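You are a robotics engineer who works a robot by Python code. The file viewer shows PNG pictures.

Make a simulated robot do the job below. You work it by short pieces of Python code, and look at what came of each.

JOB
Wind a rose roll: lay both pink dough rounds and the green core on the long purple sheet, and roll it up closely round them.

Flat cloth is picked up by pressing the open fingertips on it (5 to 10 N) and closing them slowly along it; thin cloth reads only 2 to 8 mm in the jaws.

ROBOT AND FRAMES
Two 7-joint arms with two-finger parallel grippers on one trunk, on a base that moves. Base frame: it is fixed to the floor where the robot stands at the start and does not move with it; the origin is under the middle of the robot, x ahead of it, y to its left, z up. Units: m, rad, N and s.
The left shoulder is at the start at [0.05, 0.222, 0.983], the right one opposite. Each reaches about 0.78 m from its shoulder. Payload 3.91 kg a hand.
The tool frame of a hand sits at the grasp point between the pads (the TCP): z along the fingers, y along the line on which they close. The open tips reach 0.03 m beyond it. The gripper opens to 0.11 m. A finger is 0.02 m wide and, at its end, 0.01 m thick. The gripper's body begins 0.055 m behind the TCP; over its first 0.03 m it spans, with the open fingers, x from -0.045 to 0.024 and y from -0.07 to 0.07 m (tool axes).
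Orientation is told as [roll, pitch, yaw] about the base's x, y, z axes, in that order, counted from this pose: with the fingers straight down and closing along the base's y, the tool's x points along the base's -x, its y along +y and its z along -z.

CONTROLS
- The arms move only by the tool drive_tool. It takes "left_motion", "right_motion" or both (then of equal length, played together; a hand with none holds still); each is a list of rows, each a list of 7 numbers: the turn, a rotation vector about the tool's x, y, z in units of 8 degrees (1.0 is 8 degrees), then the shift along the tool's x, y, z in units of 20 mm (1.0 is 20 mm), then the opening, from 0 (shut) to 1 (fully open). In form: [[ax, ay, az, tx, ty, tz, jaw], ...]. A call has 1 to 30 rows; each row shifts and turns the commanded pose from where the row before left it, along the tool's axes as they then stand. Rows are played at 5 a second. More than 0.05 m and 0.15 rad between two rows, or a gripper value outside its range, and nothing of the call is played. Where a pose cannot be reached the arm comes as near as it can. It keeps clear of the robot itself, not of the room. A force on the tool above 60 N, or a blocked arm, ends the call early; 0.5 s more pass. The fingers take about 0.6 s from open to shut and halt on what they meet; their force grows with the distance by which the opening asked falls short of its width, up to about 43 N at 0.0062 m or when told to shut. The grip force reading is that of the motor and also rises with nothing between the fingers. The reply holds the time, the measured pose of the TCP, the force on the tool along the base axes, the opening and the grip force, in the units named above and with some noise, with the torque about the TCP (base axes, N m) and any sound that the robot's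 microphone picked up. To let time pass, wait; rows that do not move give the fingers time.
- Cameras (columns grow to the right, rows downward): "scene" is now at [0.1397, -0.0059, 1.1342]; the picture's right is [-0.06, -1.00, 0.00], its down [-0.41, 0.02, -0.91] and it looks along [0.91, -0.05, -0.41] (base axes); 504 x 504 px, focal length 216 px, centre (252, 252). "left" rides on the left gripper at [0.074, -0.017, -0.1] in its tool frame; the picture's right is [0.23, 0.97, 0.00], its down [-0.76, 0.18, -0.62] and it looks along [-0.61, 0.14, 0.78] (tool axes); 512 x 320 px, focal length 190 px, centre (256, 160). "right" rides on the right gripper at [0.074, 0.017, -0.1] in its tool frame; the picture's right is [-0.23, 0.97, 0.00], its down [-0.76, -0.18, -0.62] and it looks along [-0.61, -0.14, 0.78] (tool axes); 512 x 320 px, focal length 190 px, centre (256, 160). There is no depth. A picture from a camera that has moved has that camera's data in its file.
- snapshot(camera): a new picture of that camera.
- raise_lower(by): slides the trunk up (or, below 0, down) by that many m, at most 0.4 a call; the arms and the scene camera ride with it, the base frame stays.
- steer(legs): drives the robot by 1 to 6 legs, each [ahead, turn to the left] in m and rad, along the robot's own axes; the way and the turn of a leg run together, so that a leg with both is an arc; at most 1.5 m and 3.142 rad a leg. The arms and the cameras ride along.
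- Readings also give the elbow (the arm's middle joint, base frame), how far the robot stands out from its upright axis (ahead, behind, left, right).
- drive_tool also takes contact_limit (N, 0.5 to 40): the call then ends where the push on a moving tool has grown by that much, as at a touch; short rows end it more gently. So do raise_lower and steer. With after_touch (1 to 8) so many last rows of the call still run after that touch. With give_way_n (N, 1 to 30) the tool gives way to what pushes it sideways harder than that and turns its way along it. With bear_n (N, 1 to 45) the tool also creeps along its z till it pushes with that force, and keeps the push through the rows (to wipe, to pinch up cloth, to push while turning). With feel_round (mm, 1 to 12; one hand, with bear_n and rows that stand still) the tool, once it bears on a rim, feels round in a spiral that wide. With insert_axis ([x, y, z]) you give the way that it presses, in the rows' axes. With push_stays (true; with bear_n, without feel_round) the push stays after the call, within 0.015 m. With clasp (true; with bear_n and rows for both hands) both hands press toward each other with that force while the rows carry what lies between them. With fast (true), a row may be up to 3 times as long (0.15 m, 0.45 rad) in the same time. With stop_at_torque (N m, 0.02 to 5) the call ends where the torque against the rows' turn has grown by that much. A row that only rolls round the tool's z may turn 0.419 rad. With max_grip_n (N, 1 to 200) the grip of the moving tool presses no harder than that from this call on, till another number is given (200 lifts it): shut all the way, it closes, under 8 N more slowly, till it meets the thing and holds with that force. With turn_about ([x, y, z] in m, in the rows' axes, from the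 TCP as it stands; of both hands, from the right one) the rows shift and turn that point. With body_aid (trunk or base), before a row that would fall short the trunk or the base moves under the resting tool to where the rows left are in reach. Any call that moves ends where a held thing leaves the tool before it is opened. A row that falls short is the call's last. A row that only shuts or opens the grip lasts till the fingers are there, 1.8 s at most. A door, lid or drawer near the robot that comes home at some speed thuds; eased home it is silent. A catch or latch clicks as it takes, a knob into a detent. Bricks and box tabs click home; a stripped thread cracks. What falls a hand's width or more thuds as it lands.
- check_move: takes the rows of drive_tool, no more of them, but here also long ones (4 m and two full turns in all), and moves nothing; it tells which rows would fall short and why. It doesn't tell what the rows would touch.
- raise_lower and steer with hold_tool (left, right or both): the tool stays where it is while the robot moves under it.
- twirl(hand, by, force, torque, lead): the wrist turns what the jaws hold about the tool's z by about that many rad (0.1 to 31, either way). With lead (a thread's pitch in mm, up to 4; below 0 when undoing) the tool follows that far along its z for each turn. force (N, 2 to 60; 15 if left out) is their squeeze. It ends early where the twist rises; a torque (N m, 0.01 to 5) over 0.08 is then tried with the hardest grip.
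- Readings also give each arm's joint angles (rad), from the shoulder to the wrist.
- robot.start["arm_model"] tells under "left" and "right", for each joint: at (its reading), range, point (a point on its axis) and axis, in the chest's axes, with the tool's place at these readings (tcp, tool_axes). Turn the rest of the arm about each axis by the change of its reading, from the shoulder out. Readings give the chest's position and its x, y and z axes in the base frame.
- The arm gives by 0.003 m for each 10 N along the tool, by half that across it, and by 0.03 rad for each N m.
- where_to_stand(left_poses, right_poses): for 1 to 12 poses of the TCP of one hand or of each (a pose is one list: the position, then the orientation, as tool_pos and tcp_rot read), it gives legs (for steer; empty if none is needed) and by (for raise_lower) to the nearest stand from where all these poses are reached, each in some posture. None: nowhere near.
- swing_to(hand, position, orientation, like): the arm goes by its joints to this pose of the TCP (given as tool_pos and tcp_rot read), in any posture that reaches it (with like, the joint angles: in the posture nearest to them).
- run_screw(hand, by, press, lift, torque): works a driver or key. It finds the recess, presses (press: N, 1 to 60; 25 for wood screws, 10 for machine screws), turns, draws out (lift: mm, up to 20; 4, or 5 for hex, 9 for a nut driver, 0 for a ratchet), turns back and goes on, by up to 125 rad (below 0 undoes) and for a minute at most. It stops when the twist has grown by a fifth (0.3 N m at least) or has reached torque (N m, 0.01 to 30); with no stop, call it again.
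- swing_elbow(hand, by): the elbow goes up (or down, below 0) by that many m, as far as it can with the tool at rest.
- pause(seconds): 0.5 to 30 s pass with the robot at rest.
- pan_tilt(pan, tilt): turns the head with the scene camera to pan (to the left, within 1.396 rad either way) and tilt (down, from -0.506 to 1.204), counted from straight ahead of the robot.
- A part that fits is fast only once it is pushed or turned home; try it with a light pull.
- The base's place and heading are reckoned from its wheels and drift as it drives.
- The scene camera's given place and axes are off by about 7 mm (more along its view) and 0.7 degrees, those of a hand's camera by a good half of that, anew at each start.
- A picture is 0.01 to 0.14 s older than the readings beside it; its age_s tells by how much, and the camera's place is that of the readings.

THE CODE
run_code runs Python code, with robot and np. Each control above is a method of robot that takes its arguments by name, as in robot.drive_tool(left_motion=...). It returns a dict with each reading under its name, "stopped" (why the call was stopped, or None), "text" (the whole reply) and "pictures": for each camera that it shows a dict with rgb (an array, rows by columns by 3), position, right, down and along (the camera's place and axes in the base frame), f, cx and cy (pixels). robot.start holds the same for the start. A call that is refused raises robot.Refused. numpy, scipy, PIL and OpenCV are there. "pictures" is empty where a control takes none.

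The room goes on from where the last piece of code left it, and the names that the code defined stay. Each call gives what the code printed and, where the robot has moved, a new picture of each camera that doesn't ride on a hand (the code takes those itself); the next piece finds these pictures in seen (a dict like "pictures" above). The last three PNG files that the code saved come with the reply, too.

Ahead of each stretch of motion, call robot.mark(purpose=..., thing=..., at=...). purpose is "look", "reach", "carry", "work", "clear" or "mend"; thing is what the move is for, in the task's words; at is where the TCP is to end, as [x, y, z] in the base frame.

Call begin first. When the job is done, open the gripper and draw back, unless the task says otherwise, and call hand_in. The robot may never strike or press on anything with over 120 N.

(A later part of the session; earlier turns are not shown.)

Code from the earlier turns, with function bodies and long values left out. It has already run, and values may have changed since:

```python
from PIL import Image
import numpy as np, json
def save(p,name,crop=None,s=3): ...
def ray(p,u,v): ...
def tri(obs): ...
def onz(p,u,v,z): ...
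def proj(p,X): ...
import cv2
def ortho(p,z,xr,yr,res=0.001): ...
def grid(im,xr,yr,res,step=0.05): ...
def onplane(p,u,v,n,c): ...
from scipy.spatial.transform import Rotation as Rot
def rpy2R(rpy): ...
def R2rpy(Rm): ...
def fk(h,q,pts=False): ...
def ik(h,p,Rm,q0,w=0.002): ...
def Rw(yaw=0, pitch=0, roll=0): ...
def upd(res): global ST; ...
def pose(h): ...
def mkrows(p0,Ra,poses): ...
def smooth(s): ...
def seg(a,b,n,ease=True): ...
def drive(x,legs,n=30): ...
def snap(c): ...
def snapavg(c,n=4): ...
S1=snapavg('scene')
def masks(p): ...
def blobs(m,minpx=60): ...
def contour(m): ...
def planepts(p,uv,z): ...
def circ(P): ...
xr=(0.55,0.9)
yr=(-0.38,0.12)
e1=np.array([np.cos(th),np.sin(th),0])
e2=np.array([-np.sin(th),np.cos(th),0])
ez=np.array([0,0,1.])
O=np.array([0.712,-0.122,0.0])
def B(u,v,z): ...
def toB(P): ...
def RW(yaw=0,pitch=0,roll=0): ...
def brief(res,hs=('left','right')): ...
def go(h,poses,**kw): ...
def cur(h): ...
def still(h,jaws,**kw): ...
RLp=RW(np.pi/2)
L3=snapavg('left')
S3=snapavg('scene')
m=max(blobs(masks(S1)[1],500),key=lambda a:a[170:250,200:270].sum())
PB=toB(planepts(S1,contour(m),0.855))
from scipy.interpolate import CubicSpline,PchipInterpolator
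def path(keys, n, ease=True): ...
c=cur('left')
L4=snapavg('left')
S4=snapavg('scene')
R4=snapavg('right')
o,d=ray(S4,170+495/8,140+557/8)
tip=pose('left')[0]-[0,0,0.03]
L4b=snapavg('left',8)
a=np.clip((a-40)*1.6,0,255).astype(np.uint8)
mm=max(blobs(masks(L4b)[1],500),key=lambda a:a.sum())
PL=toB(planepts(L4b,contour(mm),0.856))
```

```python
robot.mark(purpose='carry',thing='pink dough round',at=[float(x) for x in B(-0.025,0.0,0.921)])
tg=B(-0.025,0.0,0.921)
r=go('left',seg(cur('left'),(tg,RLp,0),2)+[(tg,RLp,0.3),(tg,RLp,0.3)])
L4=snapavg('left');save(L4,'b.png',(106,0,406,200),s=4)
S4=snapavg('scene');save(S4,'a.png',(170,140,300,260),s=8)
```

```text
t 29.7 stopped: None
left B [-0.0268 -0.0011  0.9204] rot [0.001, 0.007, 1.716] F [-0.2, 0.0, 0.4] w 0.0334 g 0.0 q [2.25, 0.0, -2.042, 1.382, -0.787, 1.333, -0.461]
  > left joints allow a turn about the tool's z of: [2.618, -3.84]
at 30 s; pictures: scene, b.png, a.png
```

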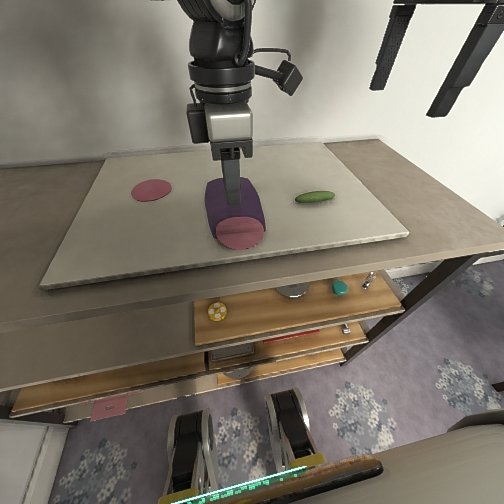

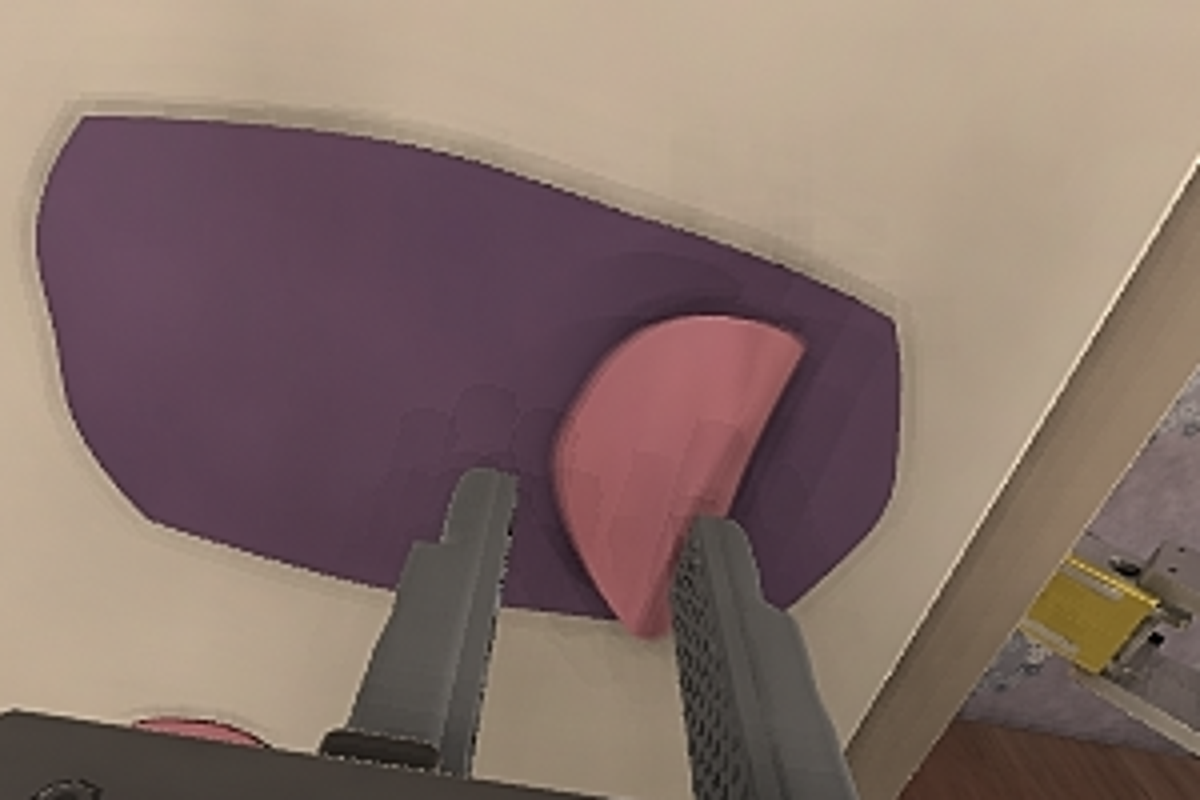

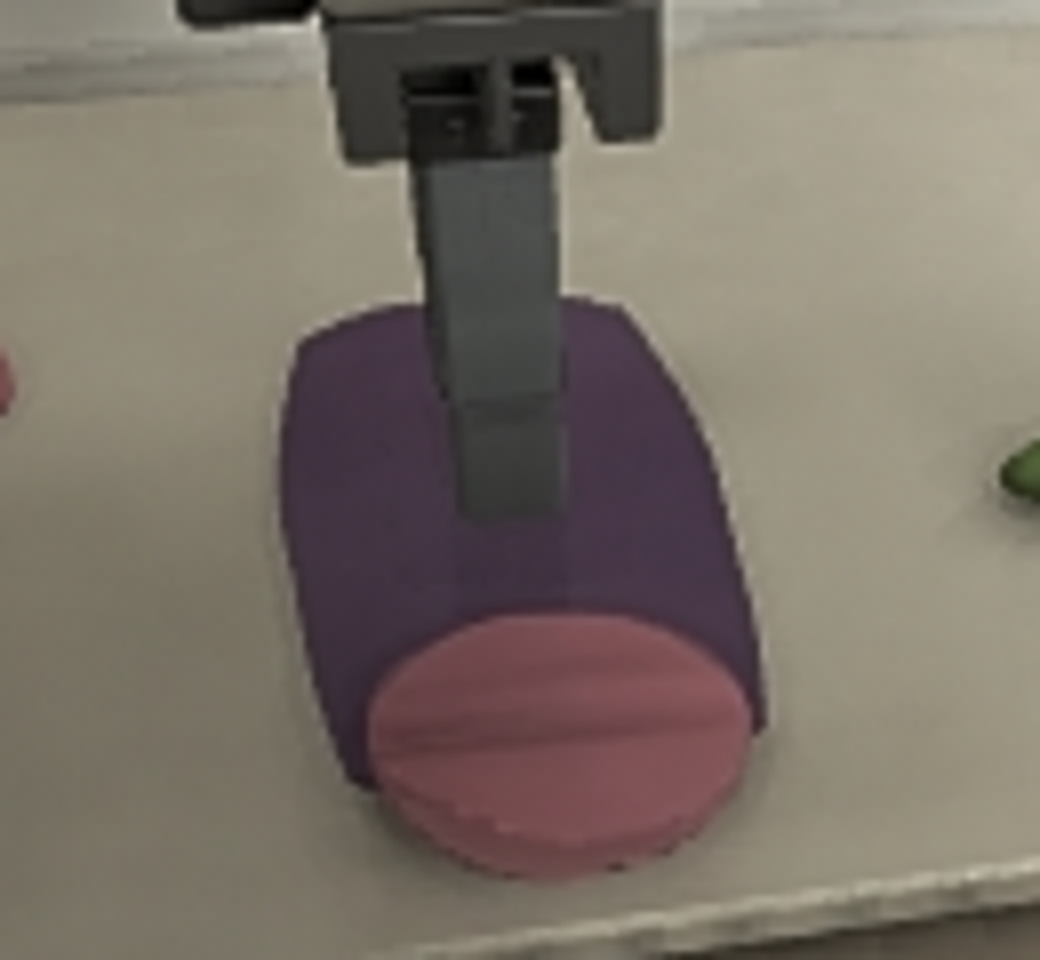

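```python
Lmid=L4;Smid=S4
L5=snapavg('left');save(L5,'b.png',(106,0,406,200),s=4)
S5=snapavg('scene');save(S5,'a.png',(170,140,300,260),s=8)
def orthoB(p,z,ur=(-0.15,0.15),vr=(-0.1,0.1),res=0.0003,step=0.02):
    us=np.arange(ur[1],ur[0],-res);vs=np.arange(vr[1],vr[0],-res)
    U,V=np.meshgrid(us,vs,indexing='ij')
    P=O+U[...,None]*e1+V[...,None]*e2+z*ez
    uv=proj(p,P).astype(np.float32)-0.5
    im=cv2.remap(np.asarray(p['rgb']).astype(np.uint8),uv[...,0],uv[...,1],cv2.INTER_CUBIC)
    return grid(im,ur,vr,res,step)
Image.fromarray(np.hstack([orthoB(S5,0.857),orthoB(L5,0.857)])).save('c.png')
```

```text
at 30 s; pictures: b.png, a.png, c.png
```

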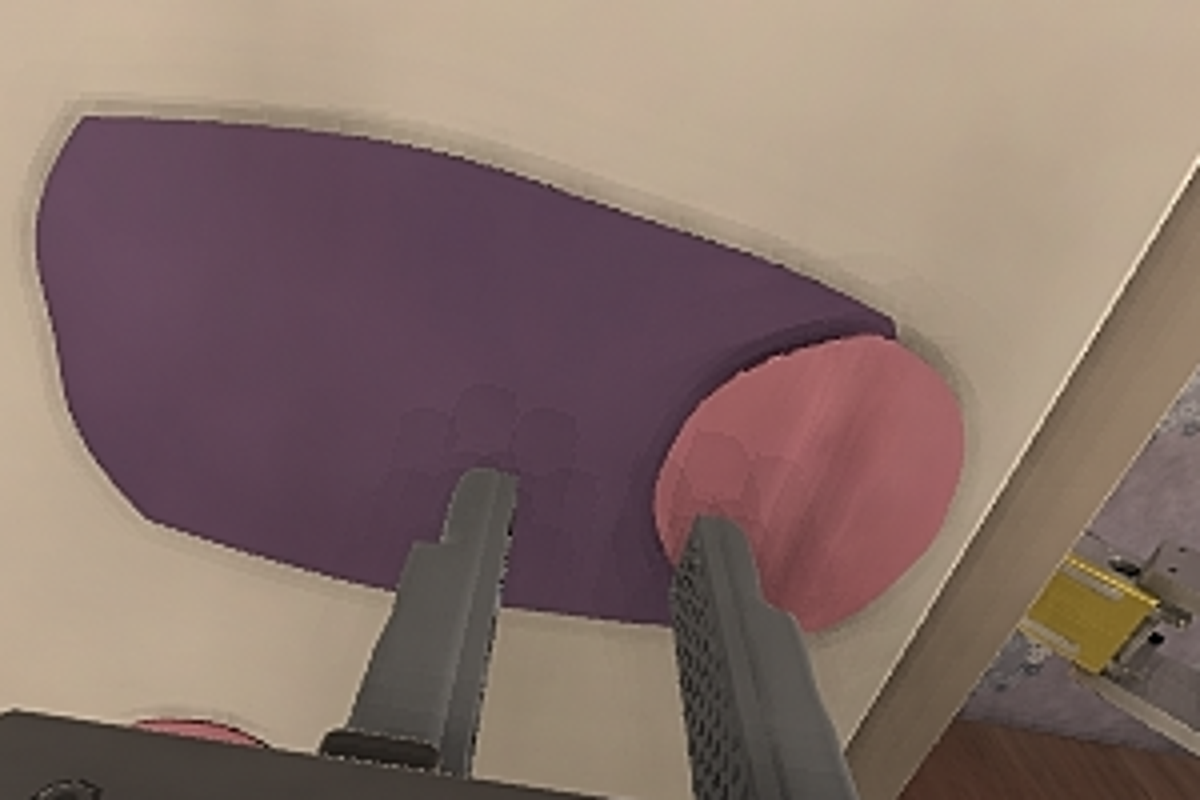

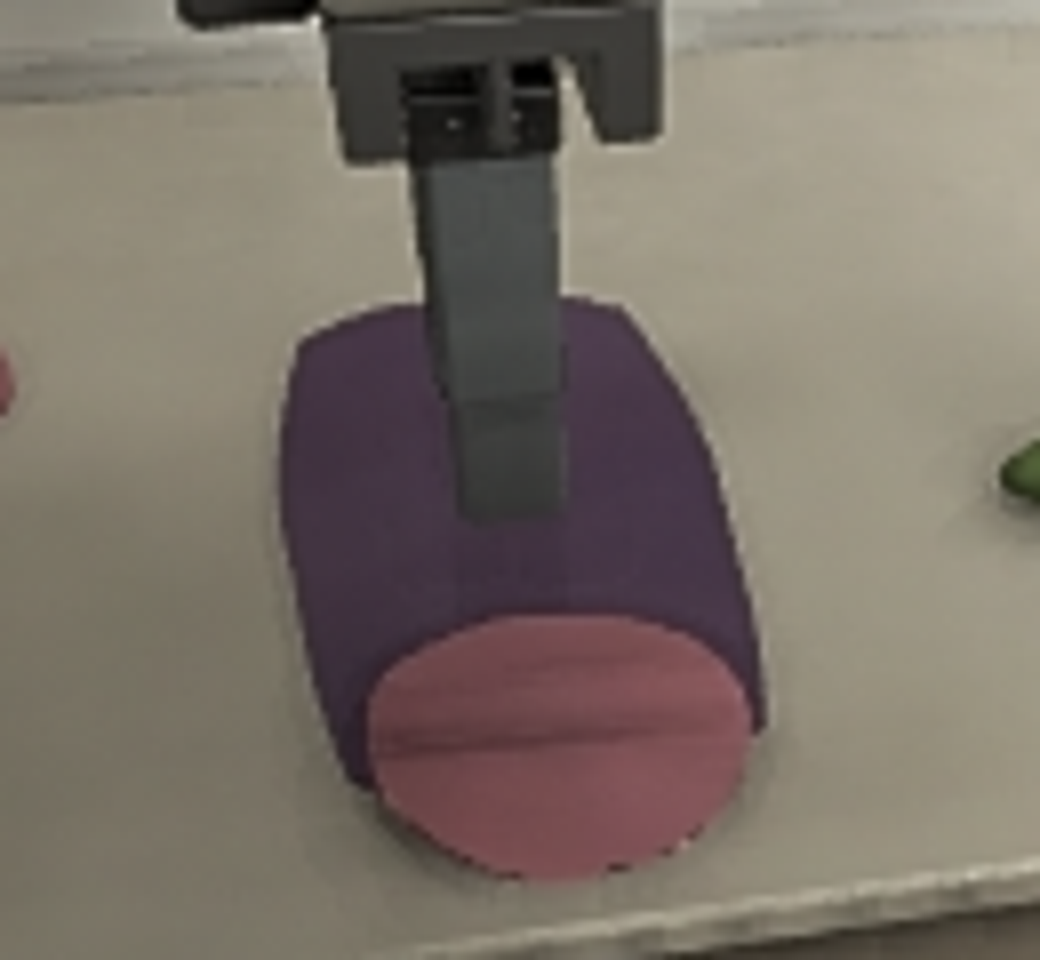

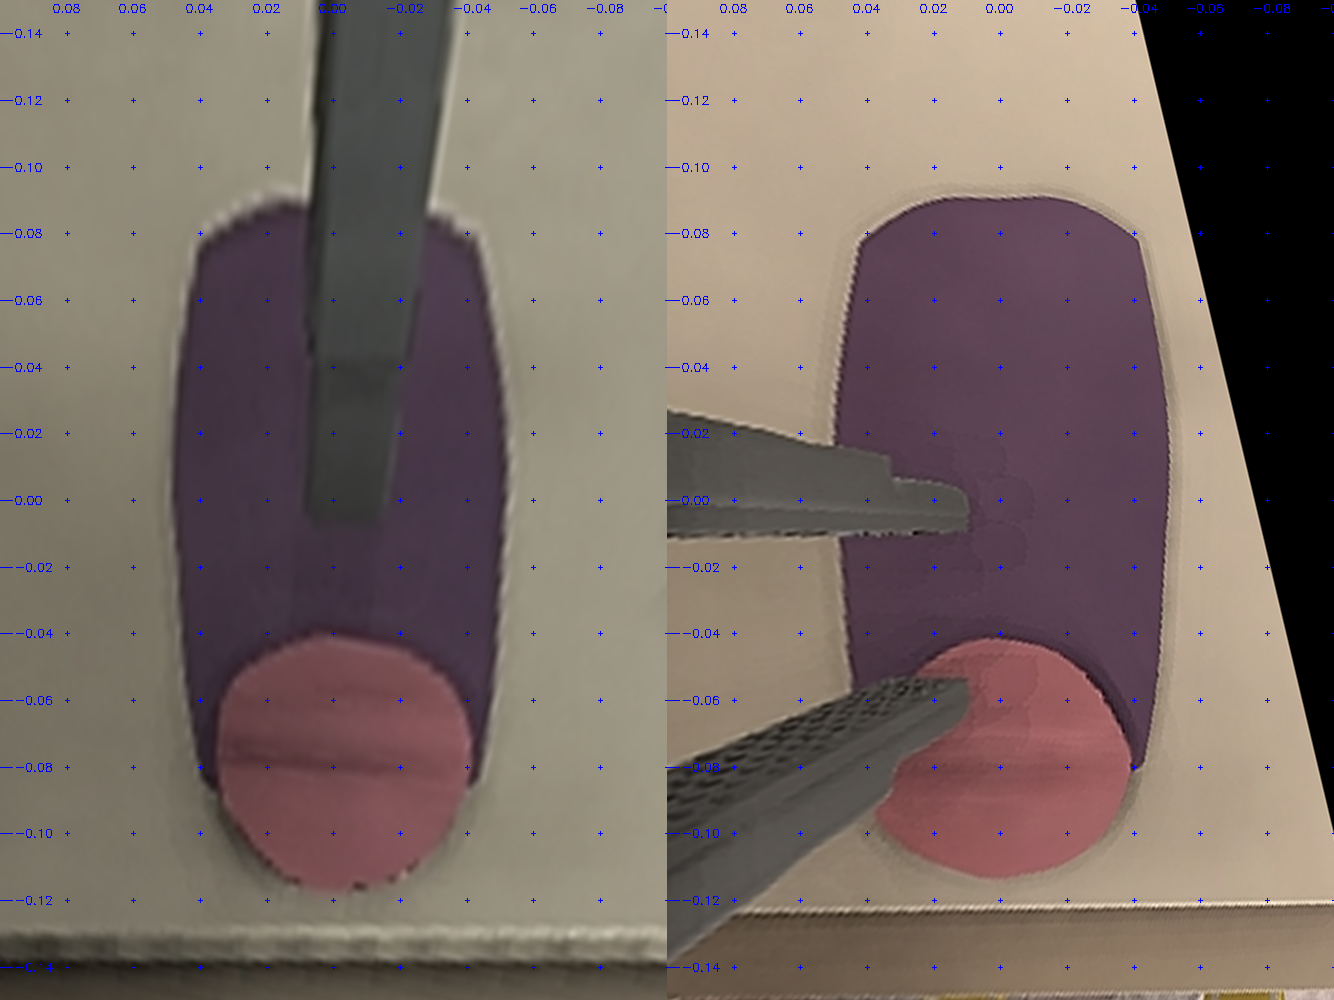

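```python
robot.mark(purpose='mend',thing='pink dough round',at=[float(x) for x in B(-0.025,-0.001,0.888)])
r=go('left',path([cur('left'),(B(-0.065,-0.001,0.908),RLp,0.25),(B(-0.073,-0.001,0.893),RLp,0.22)],5))
c=cur('left')
r=go('left',[(c[0],c[1],0.22)]*4+seg(c,(c[0]+0.015*e1,c[1],0.22),4),bear_n=2)
L5=snapavg('left');save(L5,'b.png',(106,0,406,200),s=4)
S5=snapavg('scene');save(S5,'a.png',(170,140,300,260),s=8)
Image.fromarray(np.hstack([orthoB(S5,0.857),orthoB(L5,0.857)])).save('c.png')
```

```text
t 31.8 stopped: None
left B [-0.0738 -0.0006  0.8941] rot [0.006, -0.005, 1.707] F [-0.1, 0.2, 0.0] w 0.0244 g 0.1 q [2.295, 0.017, -2.049, 1.606, -0.794, 1.213, -0.333]
  > left joints allow a turn about the tool's z of: [2.793, -3.84]
t 33.8 stopped: None
left B [-0.0585 -0.0005  0.8871] rot [0.007, -0.005, 1.707] F [-0.6, 0.4, 1.8] w 0.0244 g 0.1 q [2.258, 0.005, -2.063, 1.548, -0.81, 1.223, -0.367]
  > left joints allow a turn about the tool's z of: [2.793, -3.84]
at 34 s; pictures: scene, b.png, a.png, c.png
```

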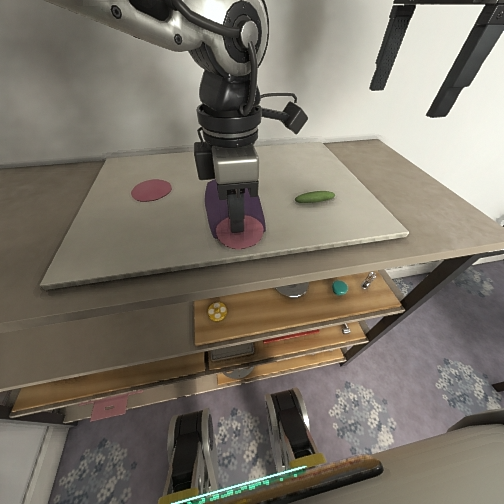

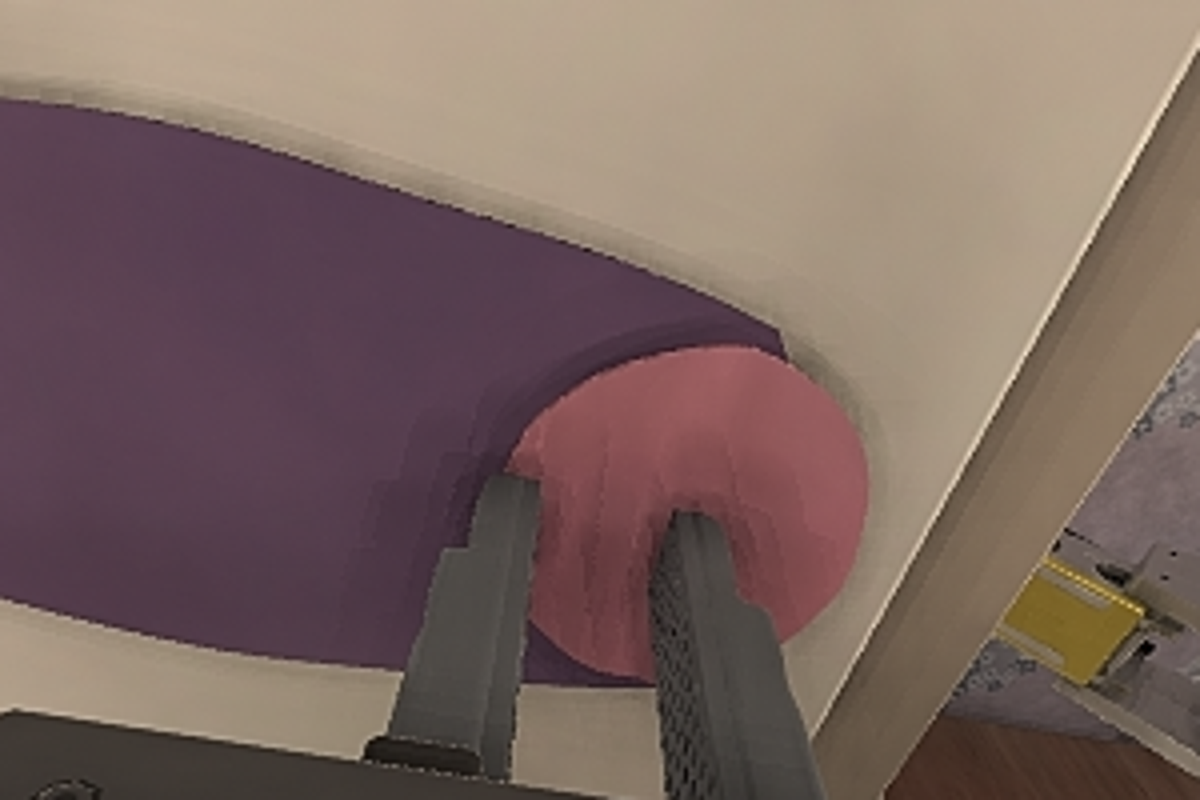

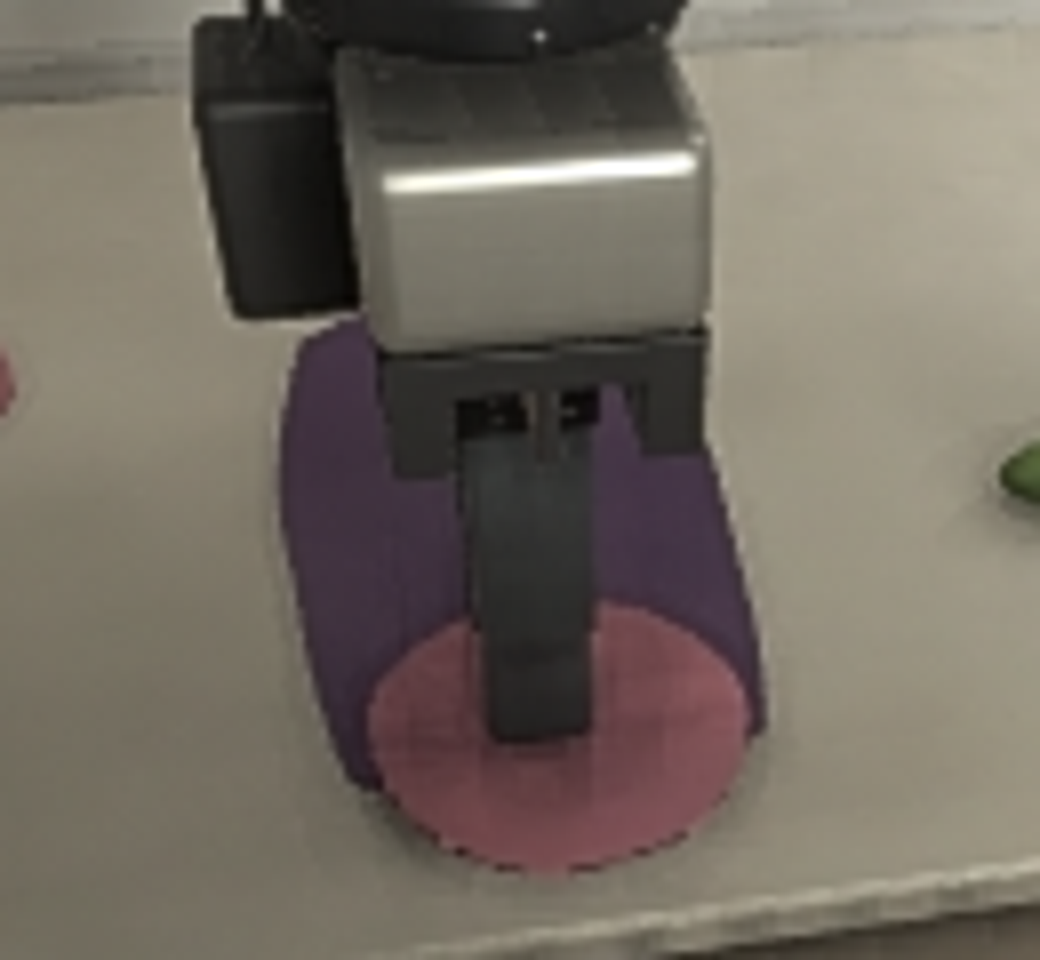

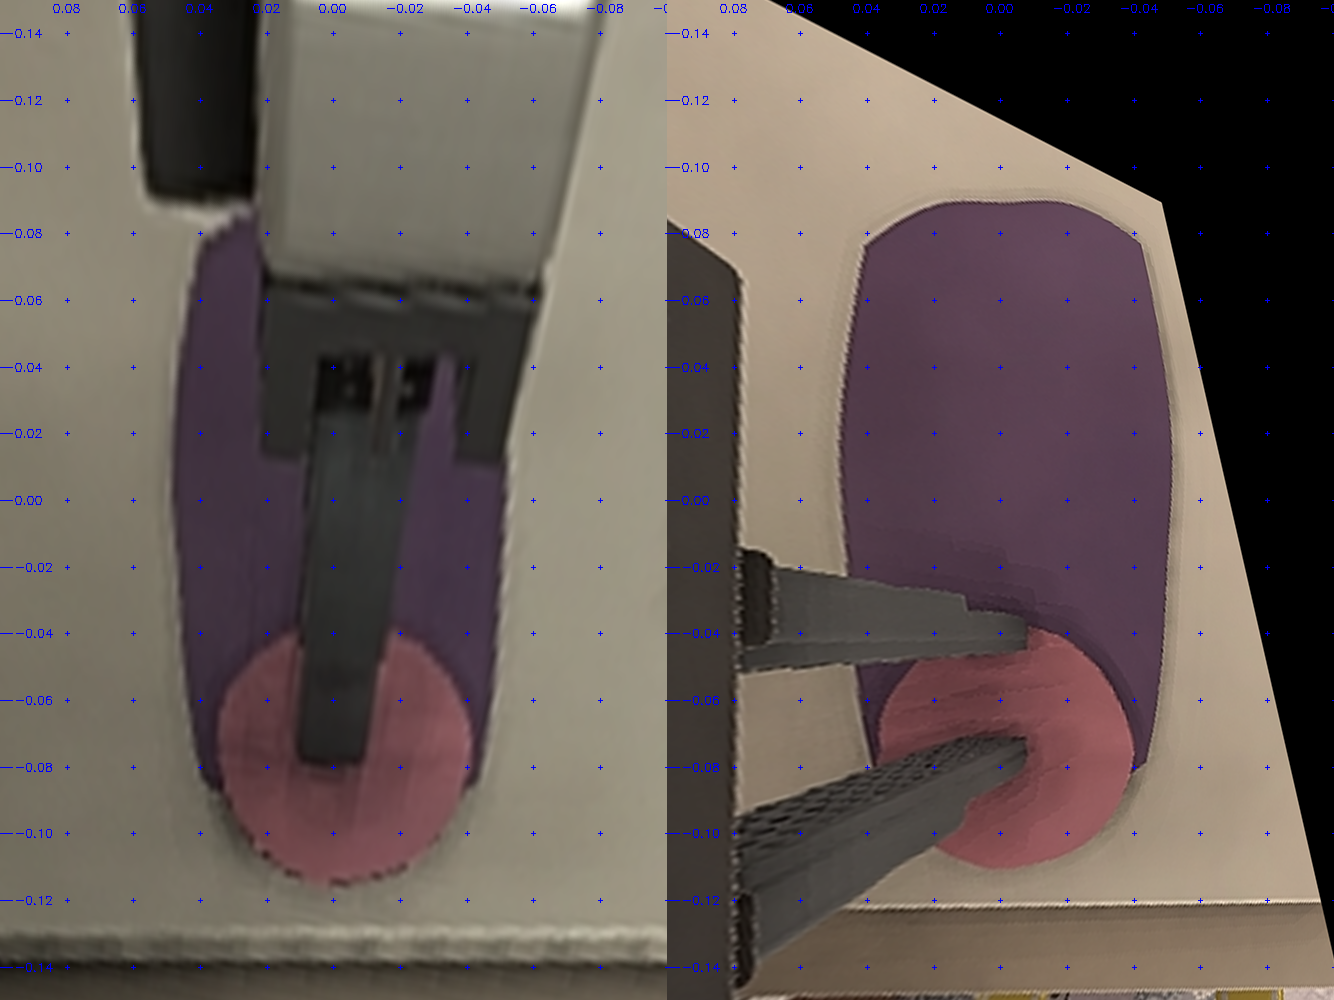

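```python
c=cur('left')
r=go('left',[(c[0],c[1],0.22)]*2+seg(c,(c[0]+0.014*e1,c[1],0.22),5),bear_n=3)
L5=snapavg('left');save(L5,'b.png',(106,0,406,200),s=4)
S5=snapavg('scene')
Image.fromarray(np.hstack([orthoB(S5,0.857),orthoB(L5,0.857)])).save('c.png')
```

```text
t 35.6 stopped: None
left B [-0.0454 -0.0008  0.8881] rot [0.007, -0.005, 1.707] F [-2.1, -0.7, 2.2] w 0.0244 g 0.0 q [2.234, -0.002, -2.068, 1.494, -0.815, 1.246, -0.4]
  > left joints allow a turn about the tool's z of: [2.793, -3.84]
at 36 s; pictures: scene, b.png, c.png
```

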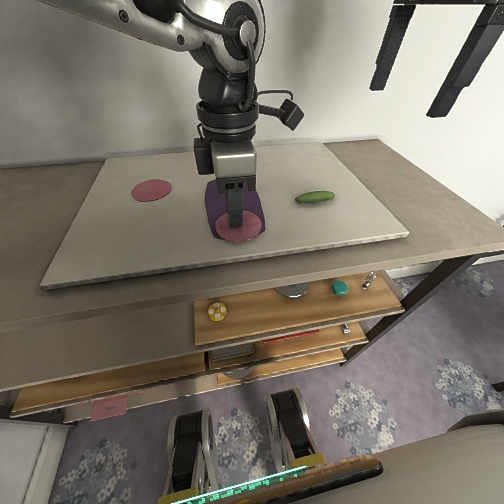

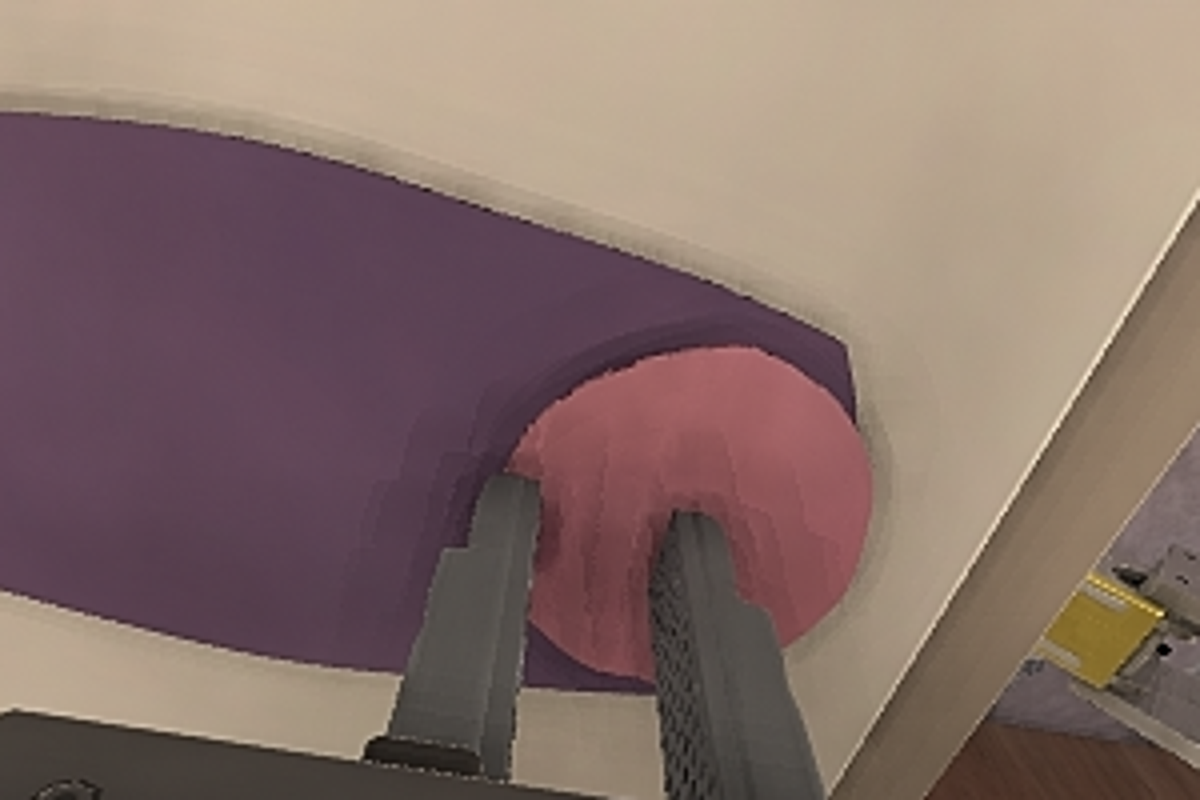

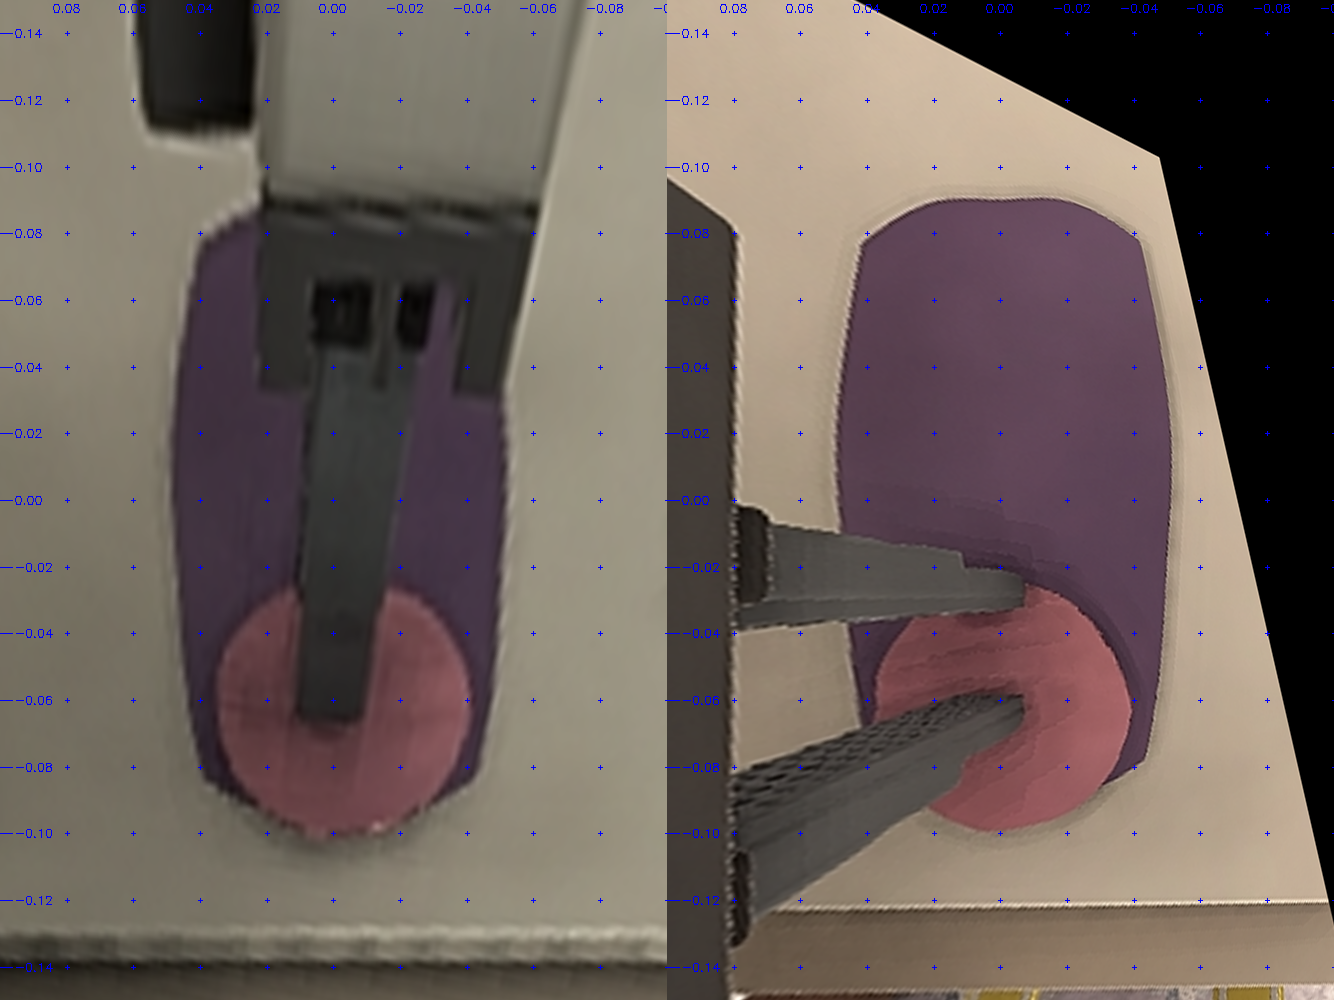

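```python
c=cur('left')
r=go('left',[(c[0],c[1],0.22)]*1+seg(c,(c[0]+0.037*e1,c[1],0.22),8),bear_n=3)
L5=snapavg('left')
S5=snapavg('scene')
Image.fromarray(np.hstack([orthoB(S5,0.857),orthoB(L5,0.857)])).save('c.png')
```

```text
t 37.7 stopped: None
left B [-0.0099 -0.0008  0.8882] rot [0.007, -0.005, 1.707] F [-1.6, -0.1, 4.7] w 0.0243 g 0.1 q [2.166, -0.033, -2.079, 1.325, -0.829, 1.307, -0.496]
  > left joints allow a turn about the tool's z of: [2.618, -3.84]
at 38 s; pictures: scene, c.png
```

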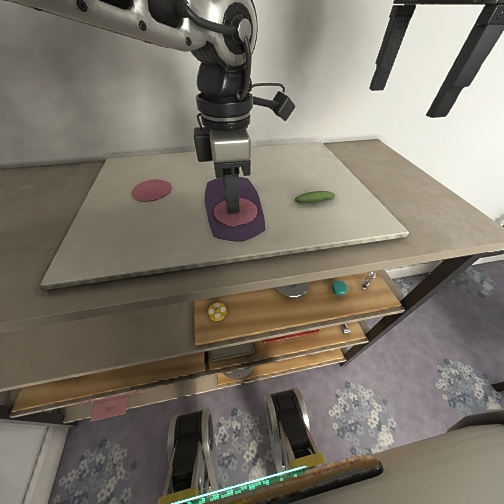

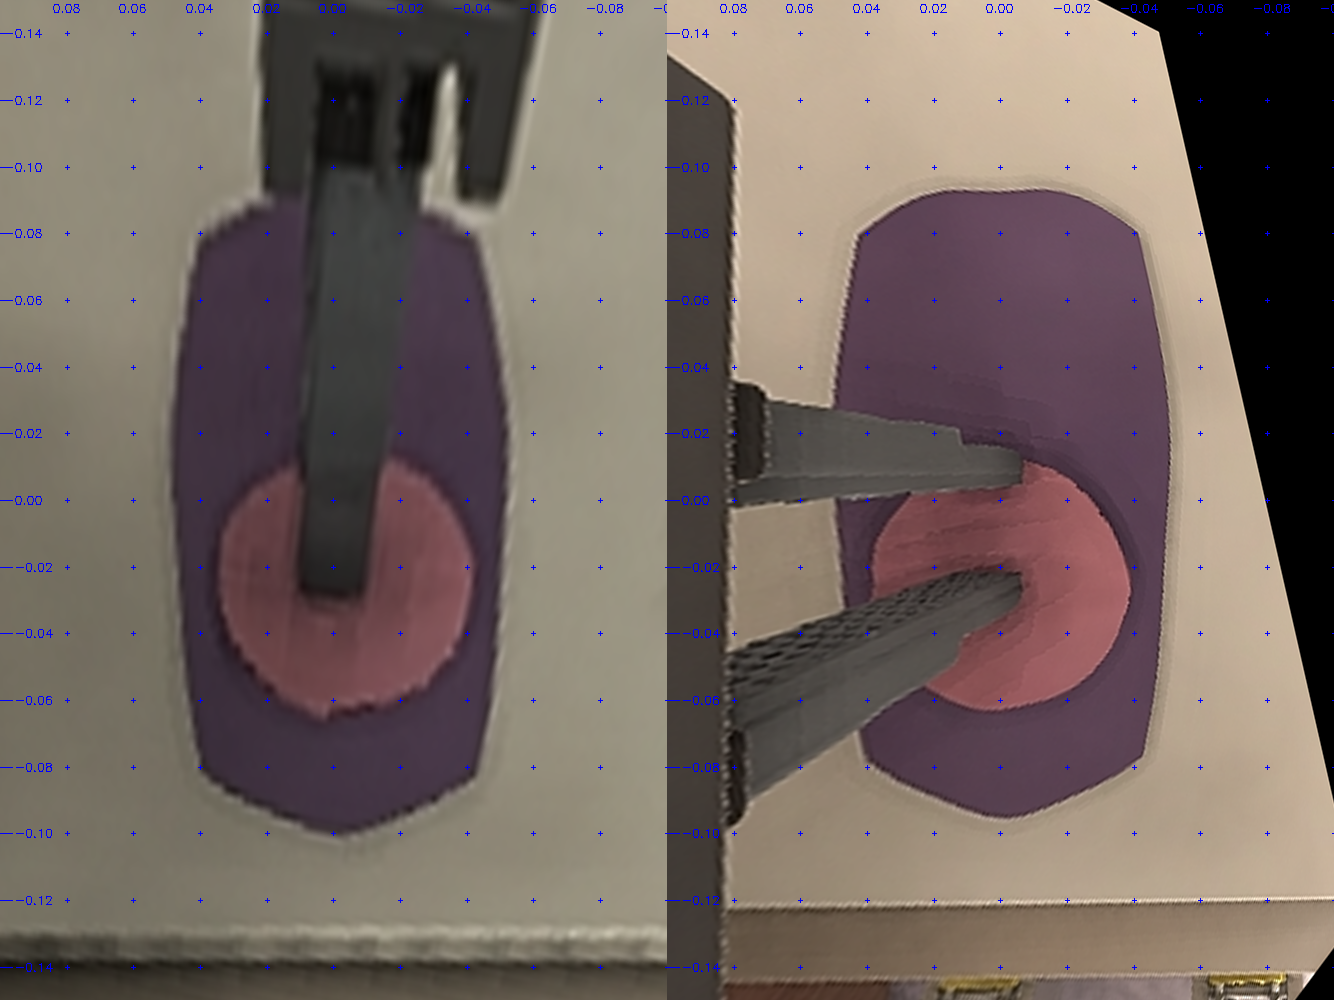

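```python
print(toB([0.7645,0.038,0]))
robot.mark(purpose='reach',thing='second pink dough round',at=[float(x) for x in B(0.095,0.151,0.886)])
c=cur('left')
r=go('left',path([c,(B(-0.006,0.005,0.908),RLp,0.23),(B(0.045,0.08,0.925),RLp,0.255),(B(0.09,0.145,0.908),RLp,0.255),(B(0.095,0.151,0.893),RLp,0.255)],14))
L6=snapavg('left');S6=snapavg('scene')
Image.fromarray(np.hstack([orthoB(S6,0.856,(-0.12,0.15),(-0.08,0.22),0.0004),orthoB(L6,0.856,(-0.12,0.15),(-0.08,0.22),0.0004)])).save('c.png')
save(L6,'b.png',(156,40,356,200),s=5)
```

```text
[0.0748 0.1509 0.    ]
t 41.0 stopped: None
left B [0.0952 0.1518 0.889 ] rot [-0.002, -0.002, 1.714] F [-0.2, 0.4, 0.4] w 0.0282 g 0.0 q [2.058, 0.225, -2.157, 1.105, -0.937, 1.414, -0.895]
  > left joints allow a turn about the tool's z of: [2.094, -4.014]
at 41 s; pictures: scene, c.png, b.png
```

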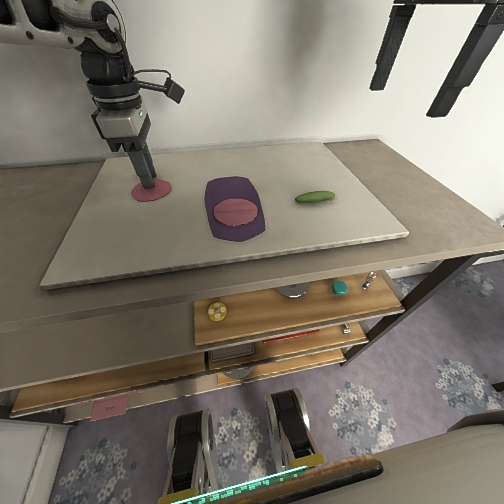

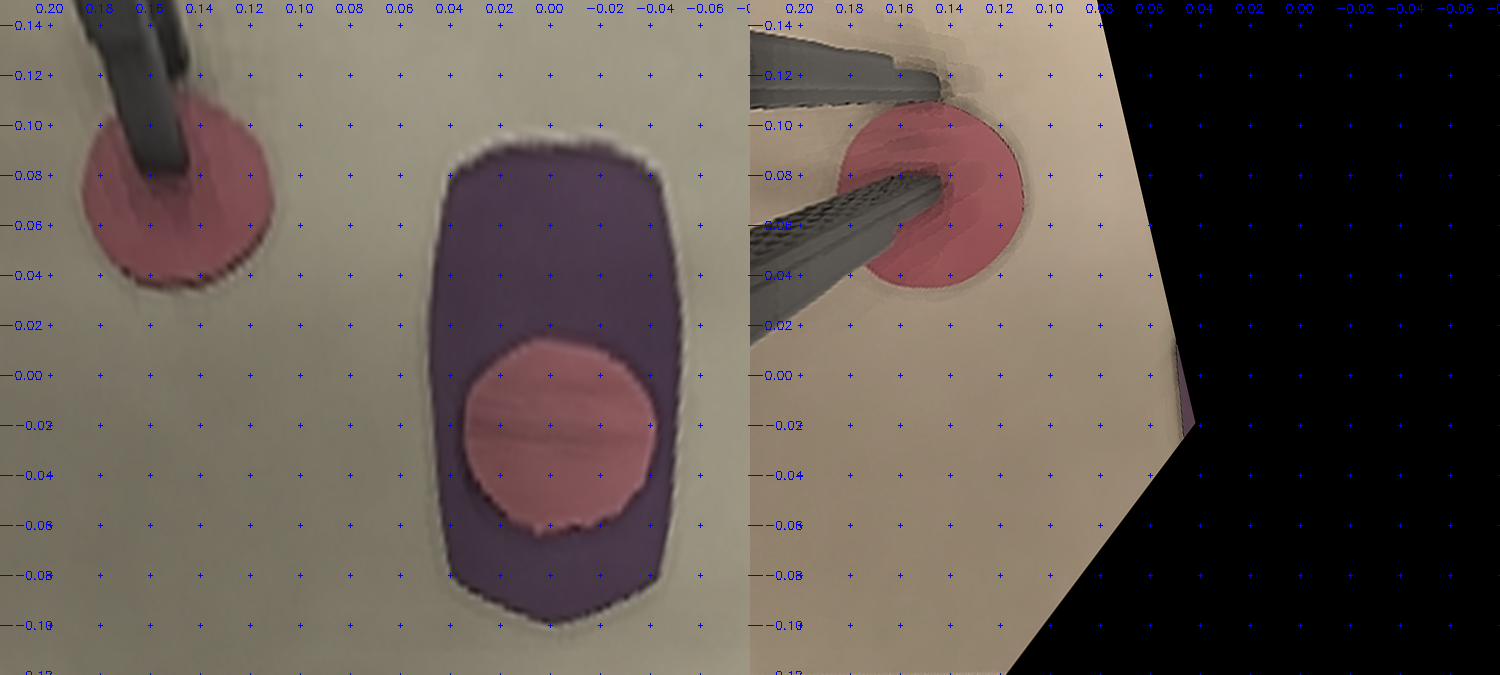

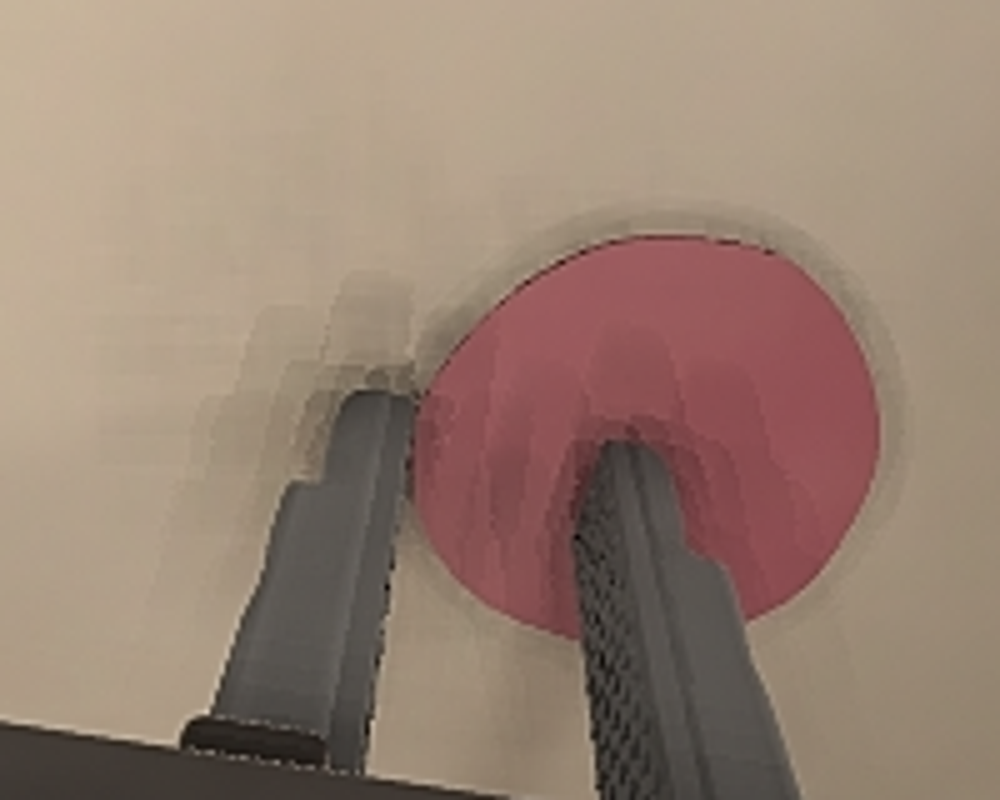

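```python
robot.mark(purpose='work',thing='second pink dough round',at=[float(x) for x in B(0.092,0.149,0.886)])
c=cur('left');tg=B(0.0922,0.149,0.8885)
js=[0.255]*4+list(np.linspace(0.255,0,9)[1:])+[0,0]
r=go('left',[(tg,c[1],j) for j in js],bear_n=6,max_grip_n=15)
L6=snapavg('left');S6=snapavg('scene')
save(L6,'b.png',(176,60,336,180),s=7);save(S6,'a.png',(110,140,200,220),s=10)
```

```text
t 44.3 stopped: None
left B [0.0912 0.1485 0.8866] rot [-0.006, 0.002, 1.717] F [0.2, -0.9, 4.8] w 0.0031 g 15.3 q [2.059, 0.232, -2.154, 1.129, -0.942, 1.398, -0.874]
  > left joints allow a turn about the tool's z of: [2.094, -4.014]
at 44 s; pictures: scene, b.png, a.png
```

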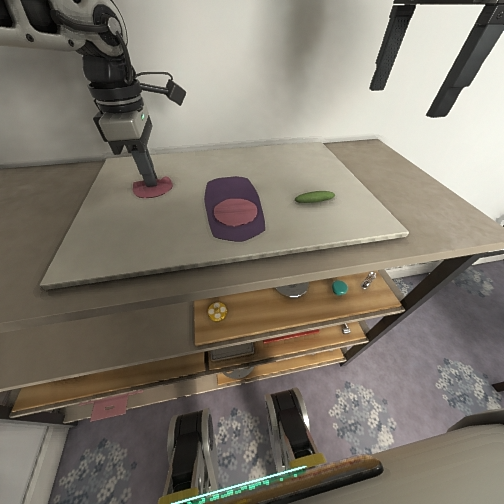

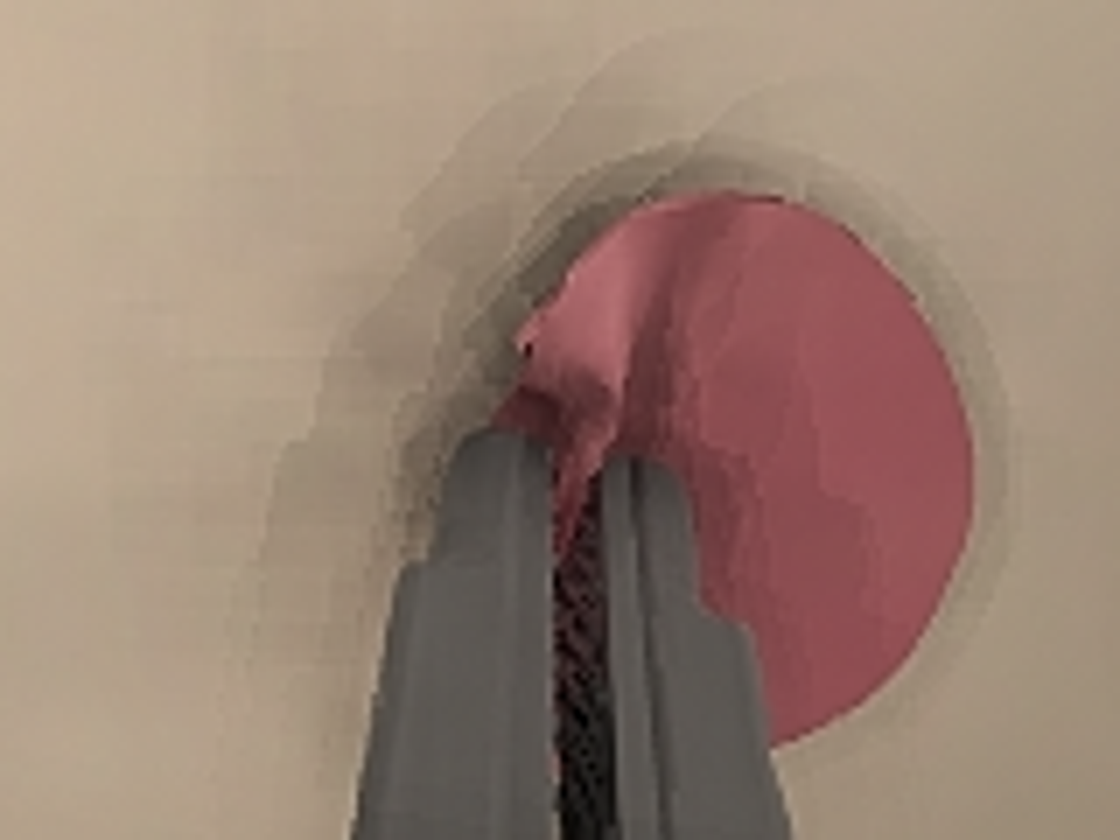

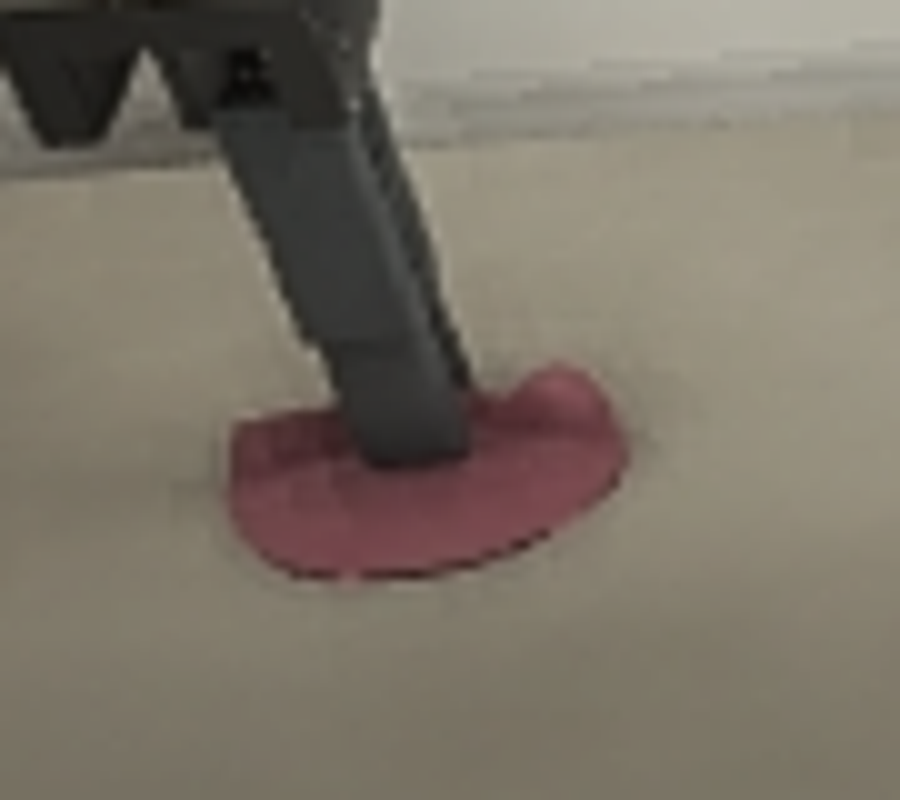

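```python
def TP(u,v,z,Rm,j,off=(0,0,0.03)):
    # pose whose tool point 'off' lies at board coords u,v,z
    return (B(u,v,z)-Rm@np.array(off),Rm,j)
k1=TP(0.088,0.147,0.885,RW(np.pi/2,0.03),0);k2=TP(0.05,0.09,0.925,RW(np.pi/2,0.22),0);k3=TP(0.003,0.0,0.912,RW(np.pi/2,0.44),0)
ps_=path([cur('left'),k1,k2,k3],14)
print(robot.check_move(left_motion=mkrows(*pose('left'),ps_))['text'])
robot.mark(purpose='carry',thing='second pink dough round',at=[float(x) for x in B(0.03,0,0.89)])
r=go('left',ps_+[k3]*2)
L7=snapavg('left');S7=snapavg('scene')
save(L7,'b.png',(156,30,376,190),s=5.5);save(S7,'a.png',(180,150,290,250),s=9)
```

```text
every row is in reach
t 47.6 stopped: None
left B [ 0.0158 -0.      0.9331] rot [0.444, 0.001, 1.72] F [-0.1, 0.1, 0.5] w 0.0031 g 15.0 q [1.911, -0.276, -1.979, 0.464, -0.677, 1.984, -0.805]
  > left joints allow a turn about the tool's z of: [2.094, -3.84]
at 48 s; pictures: scene, b.png, a.png
```

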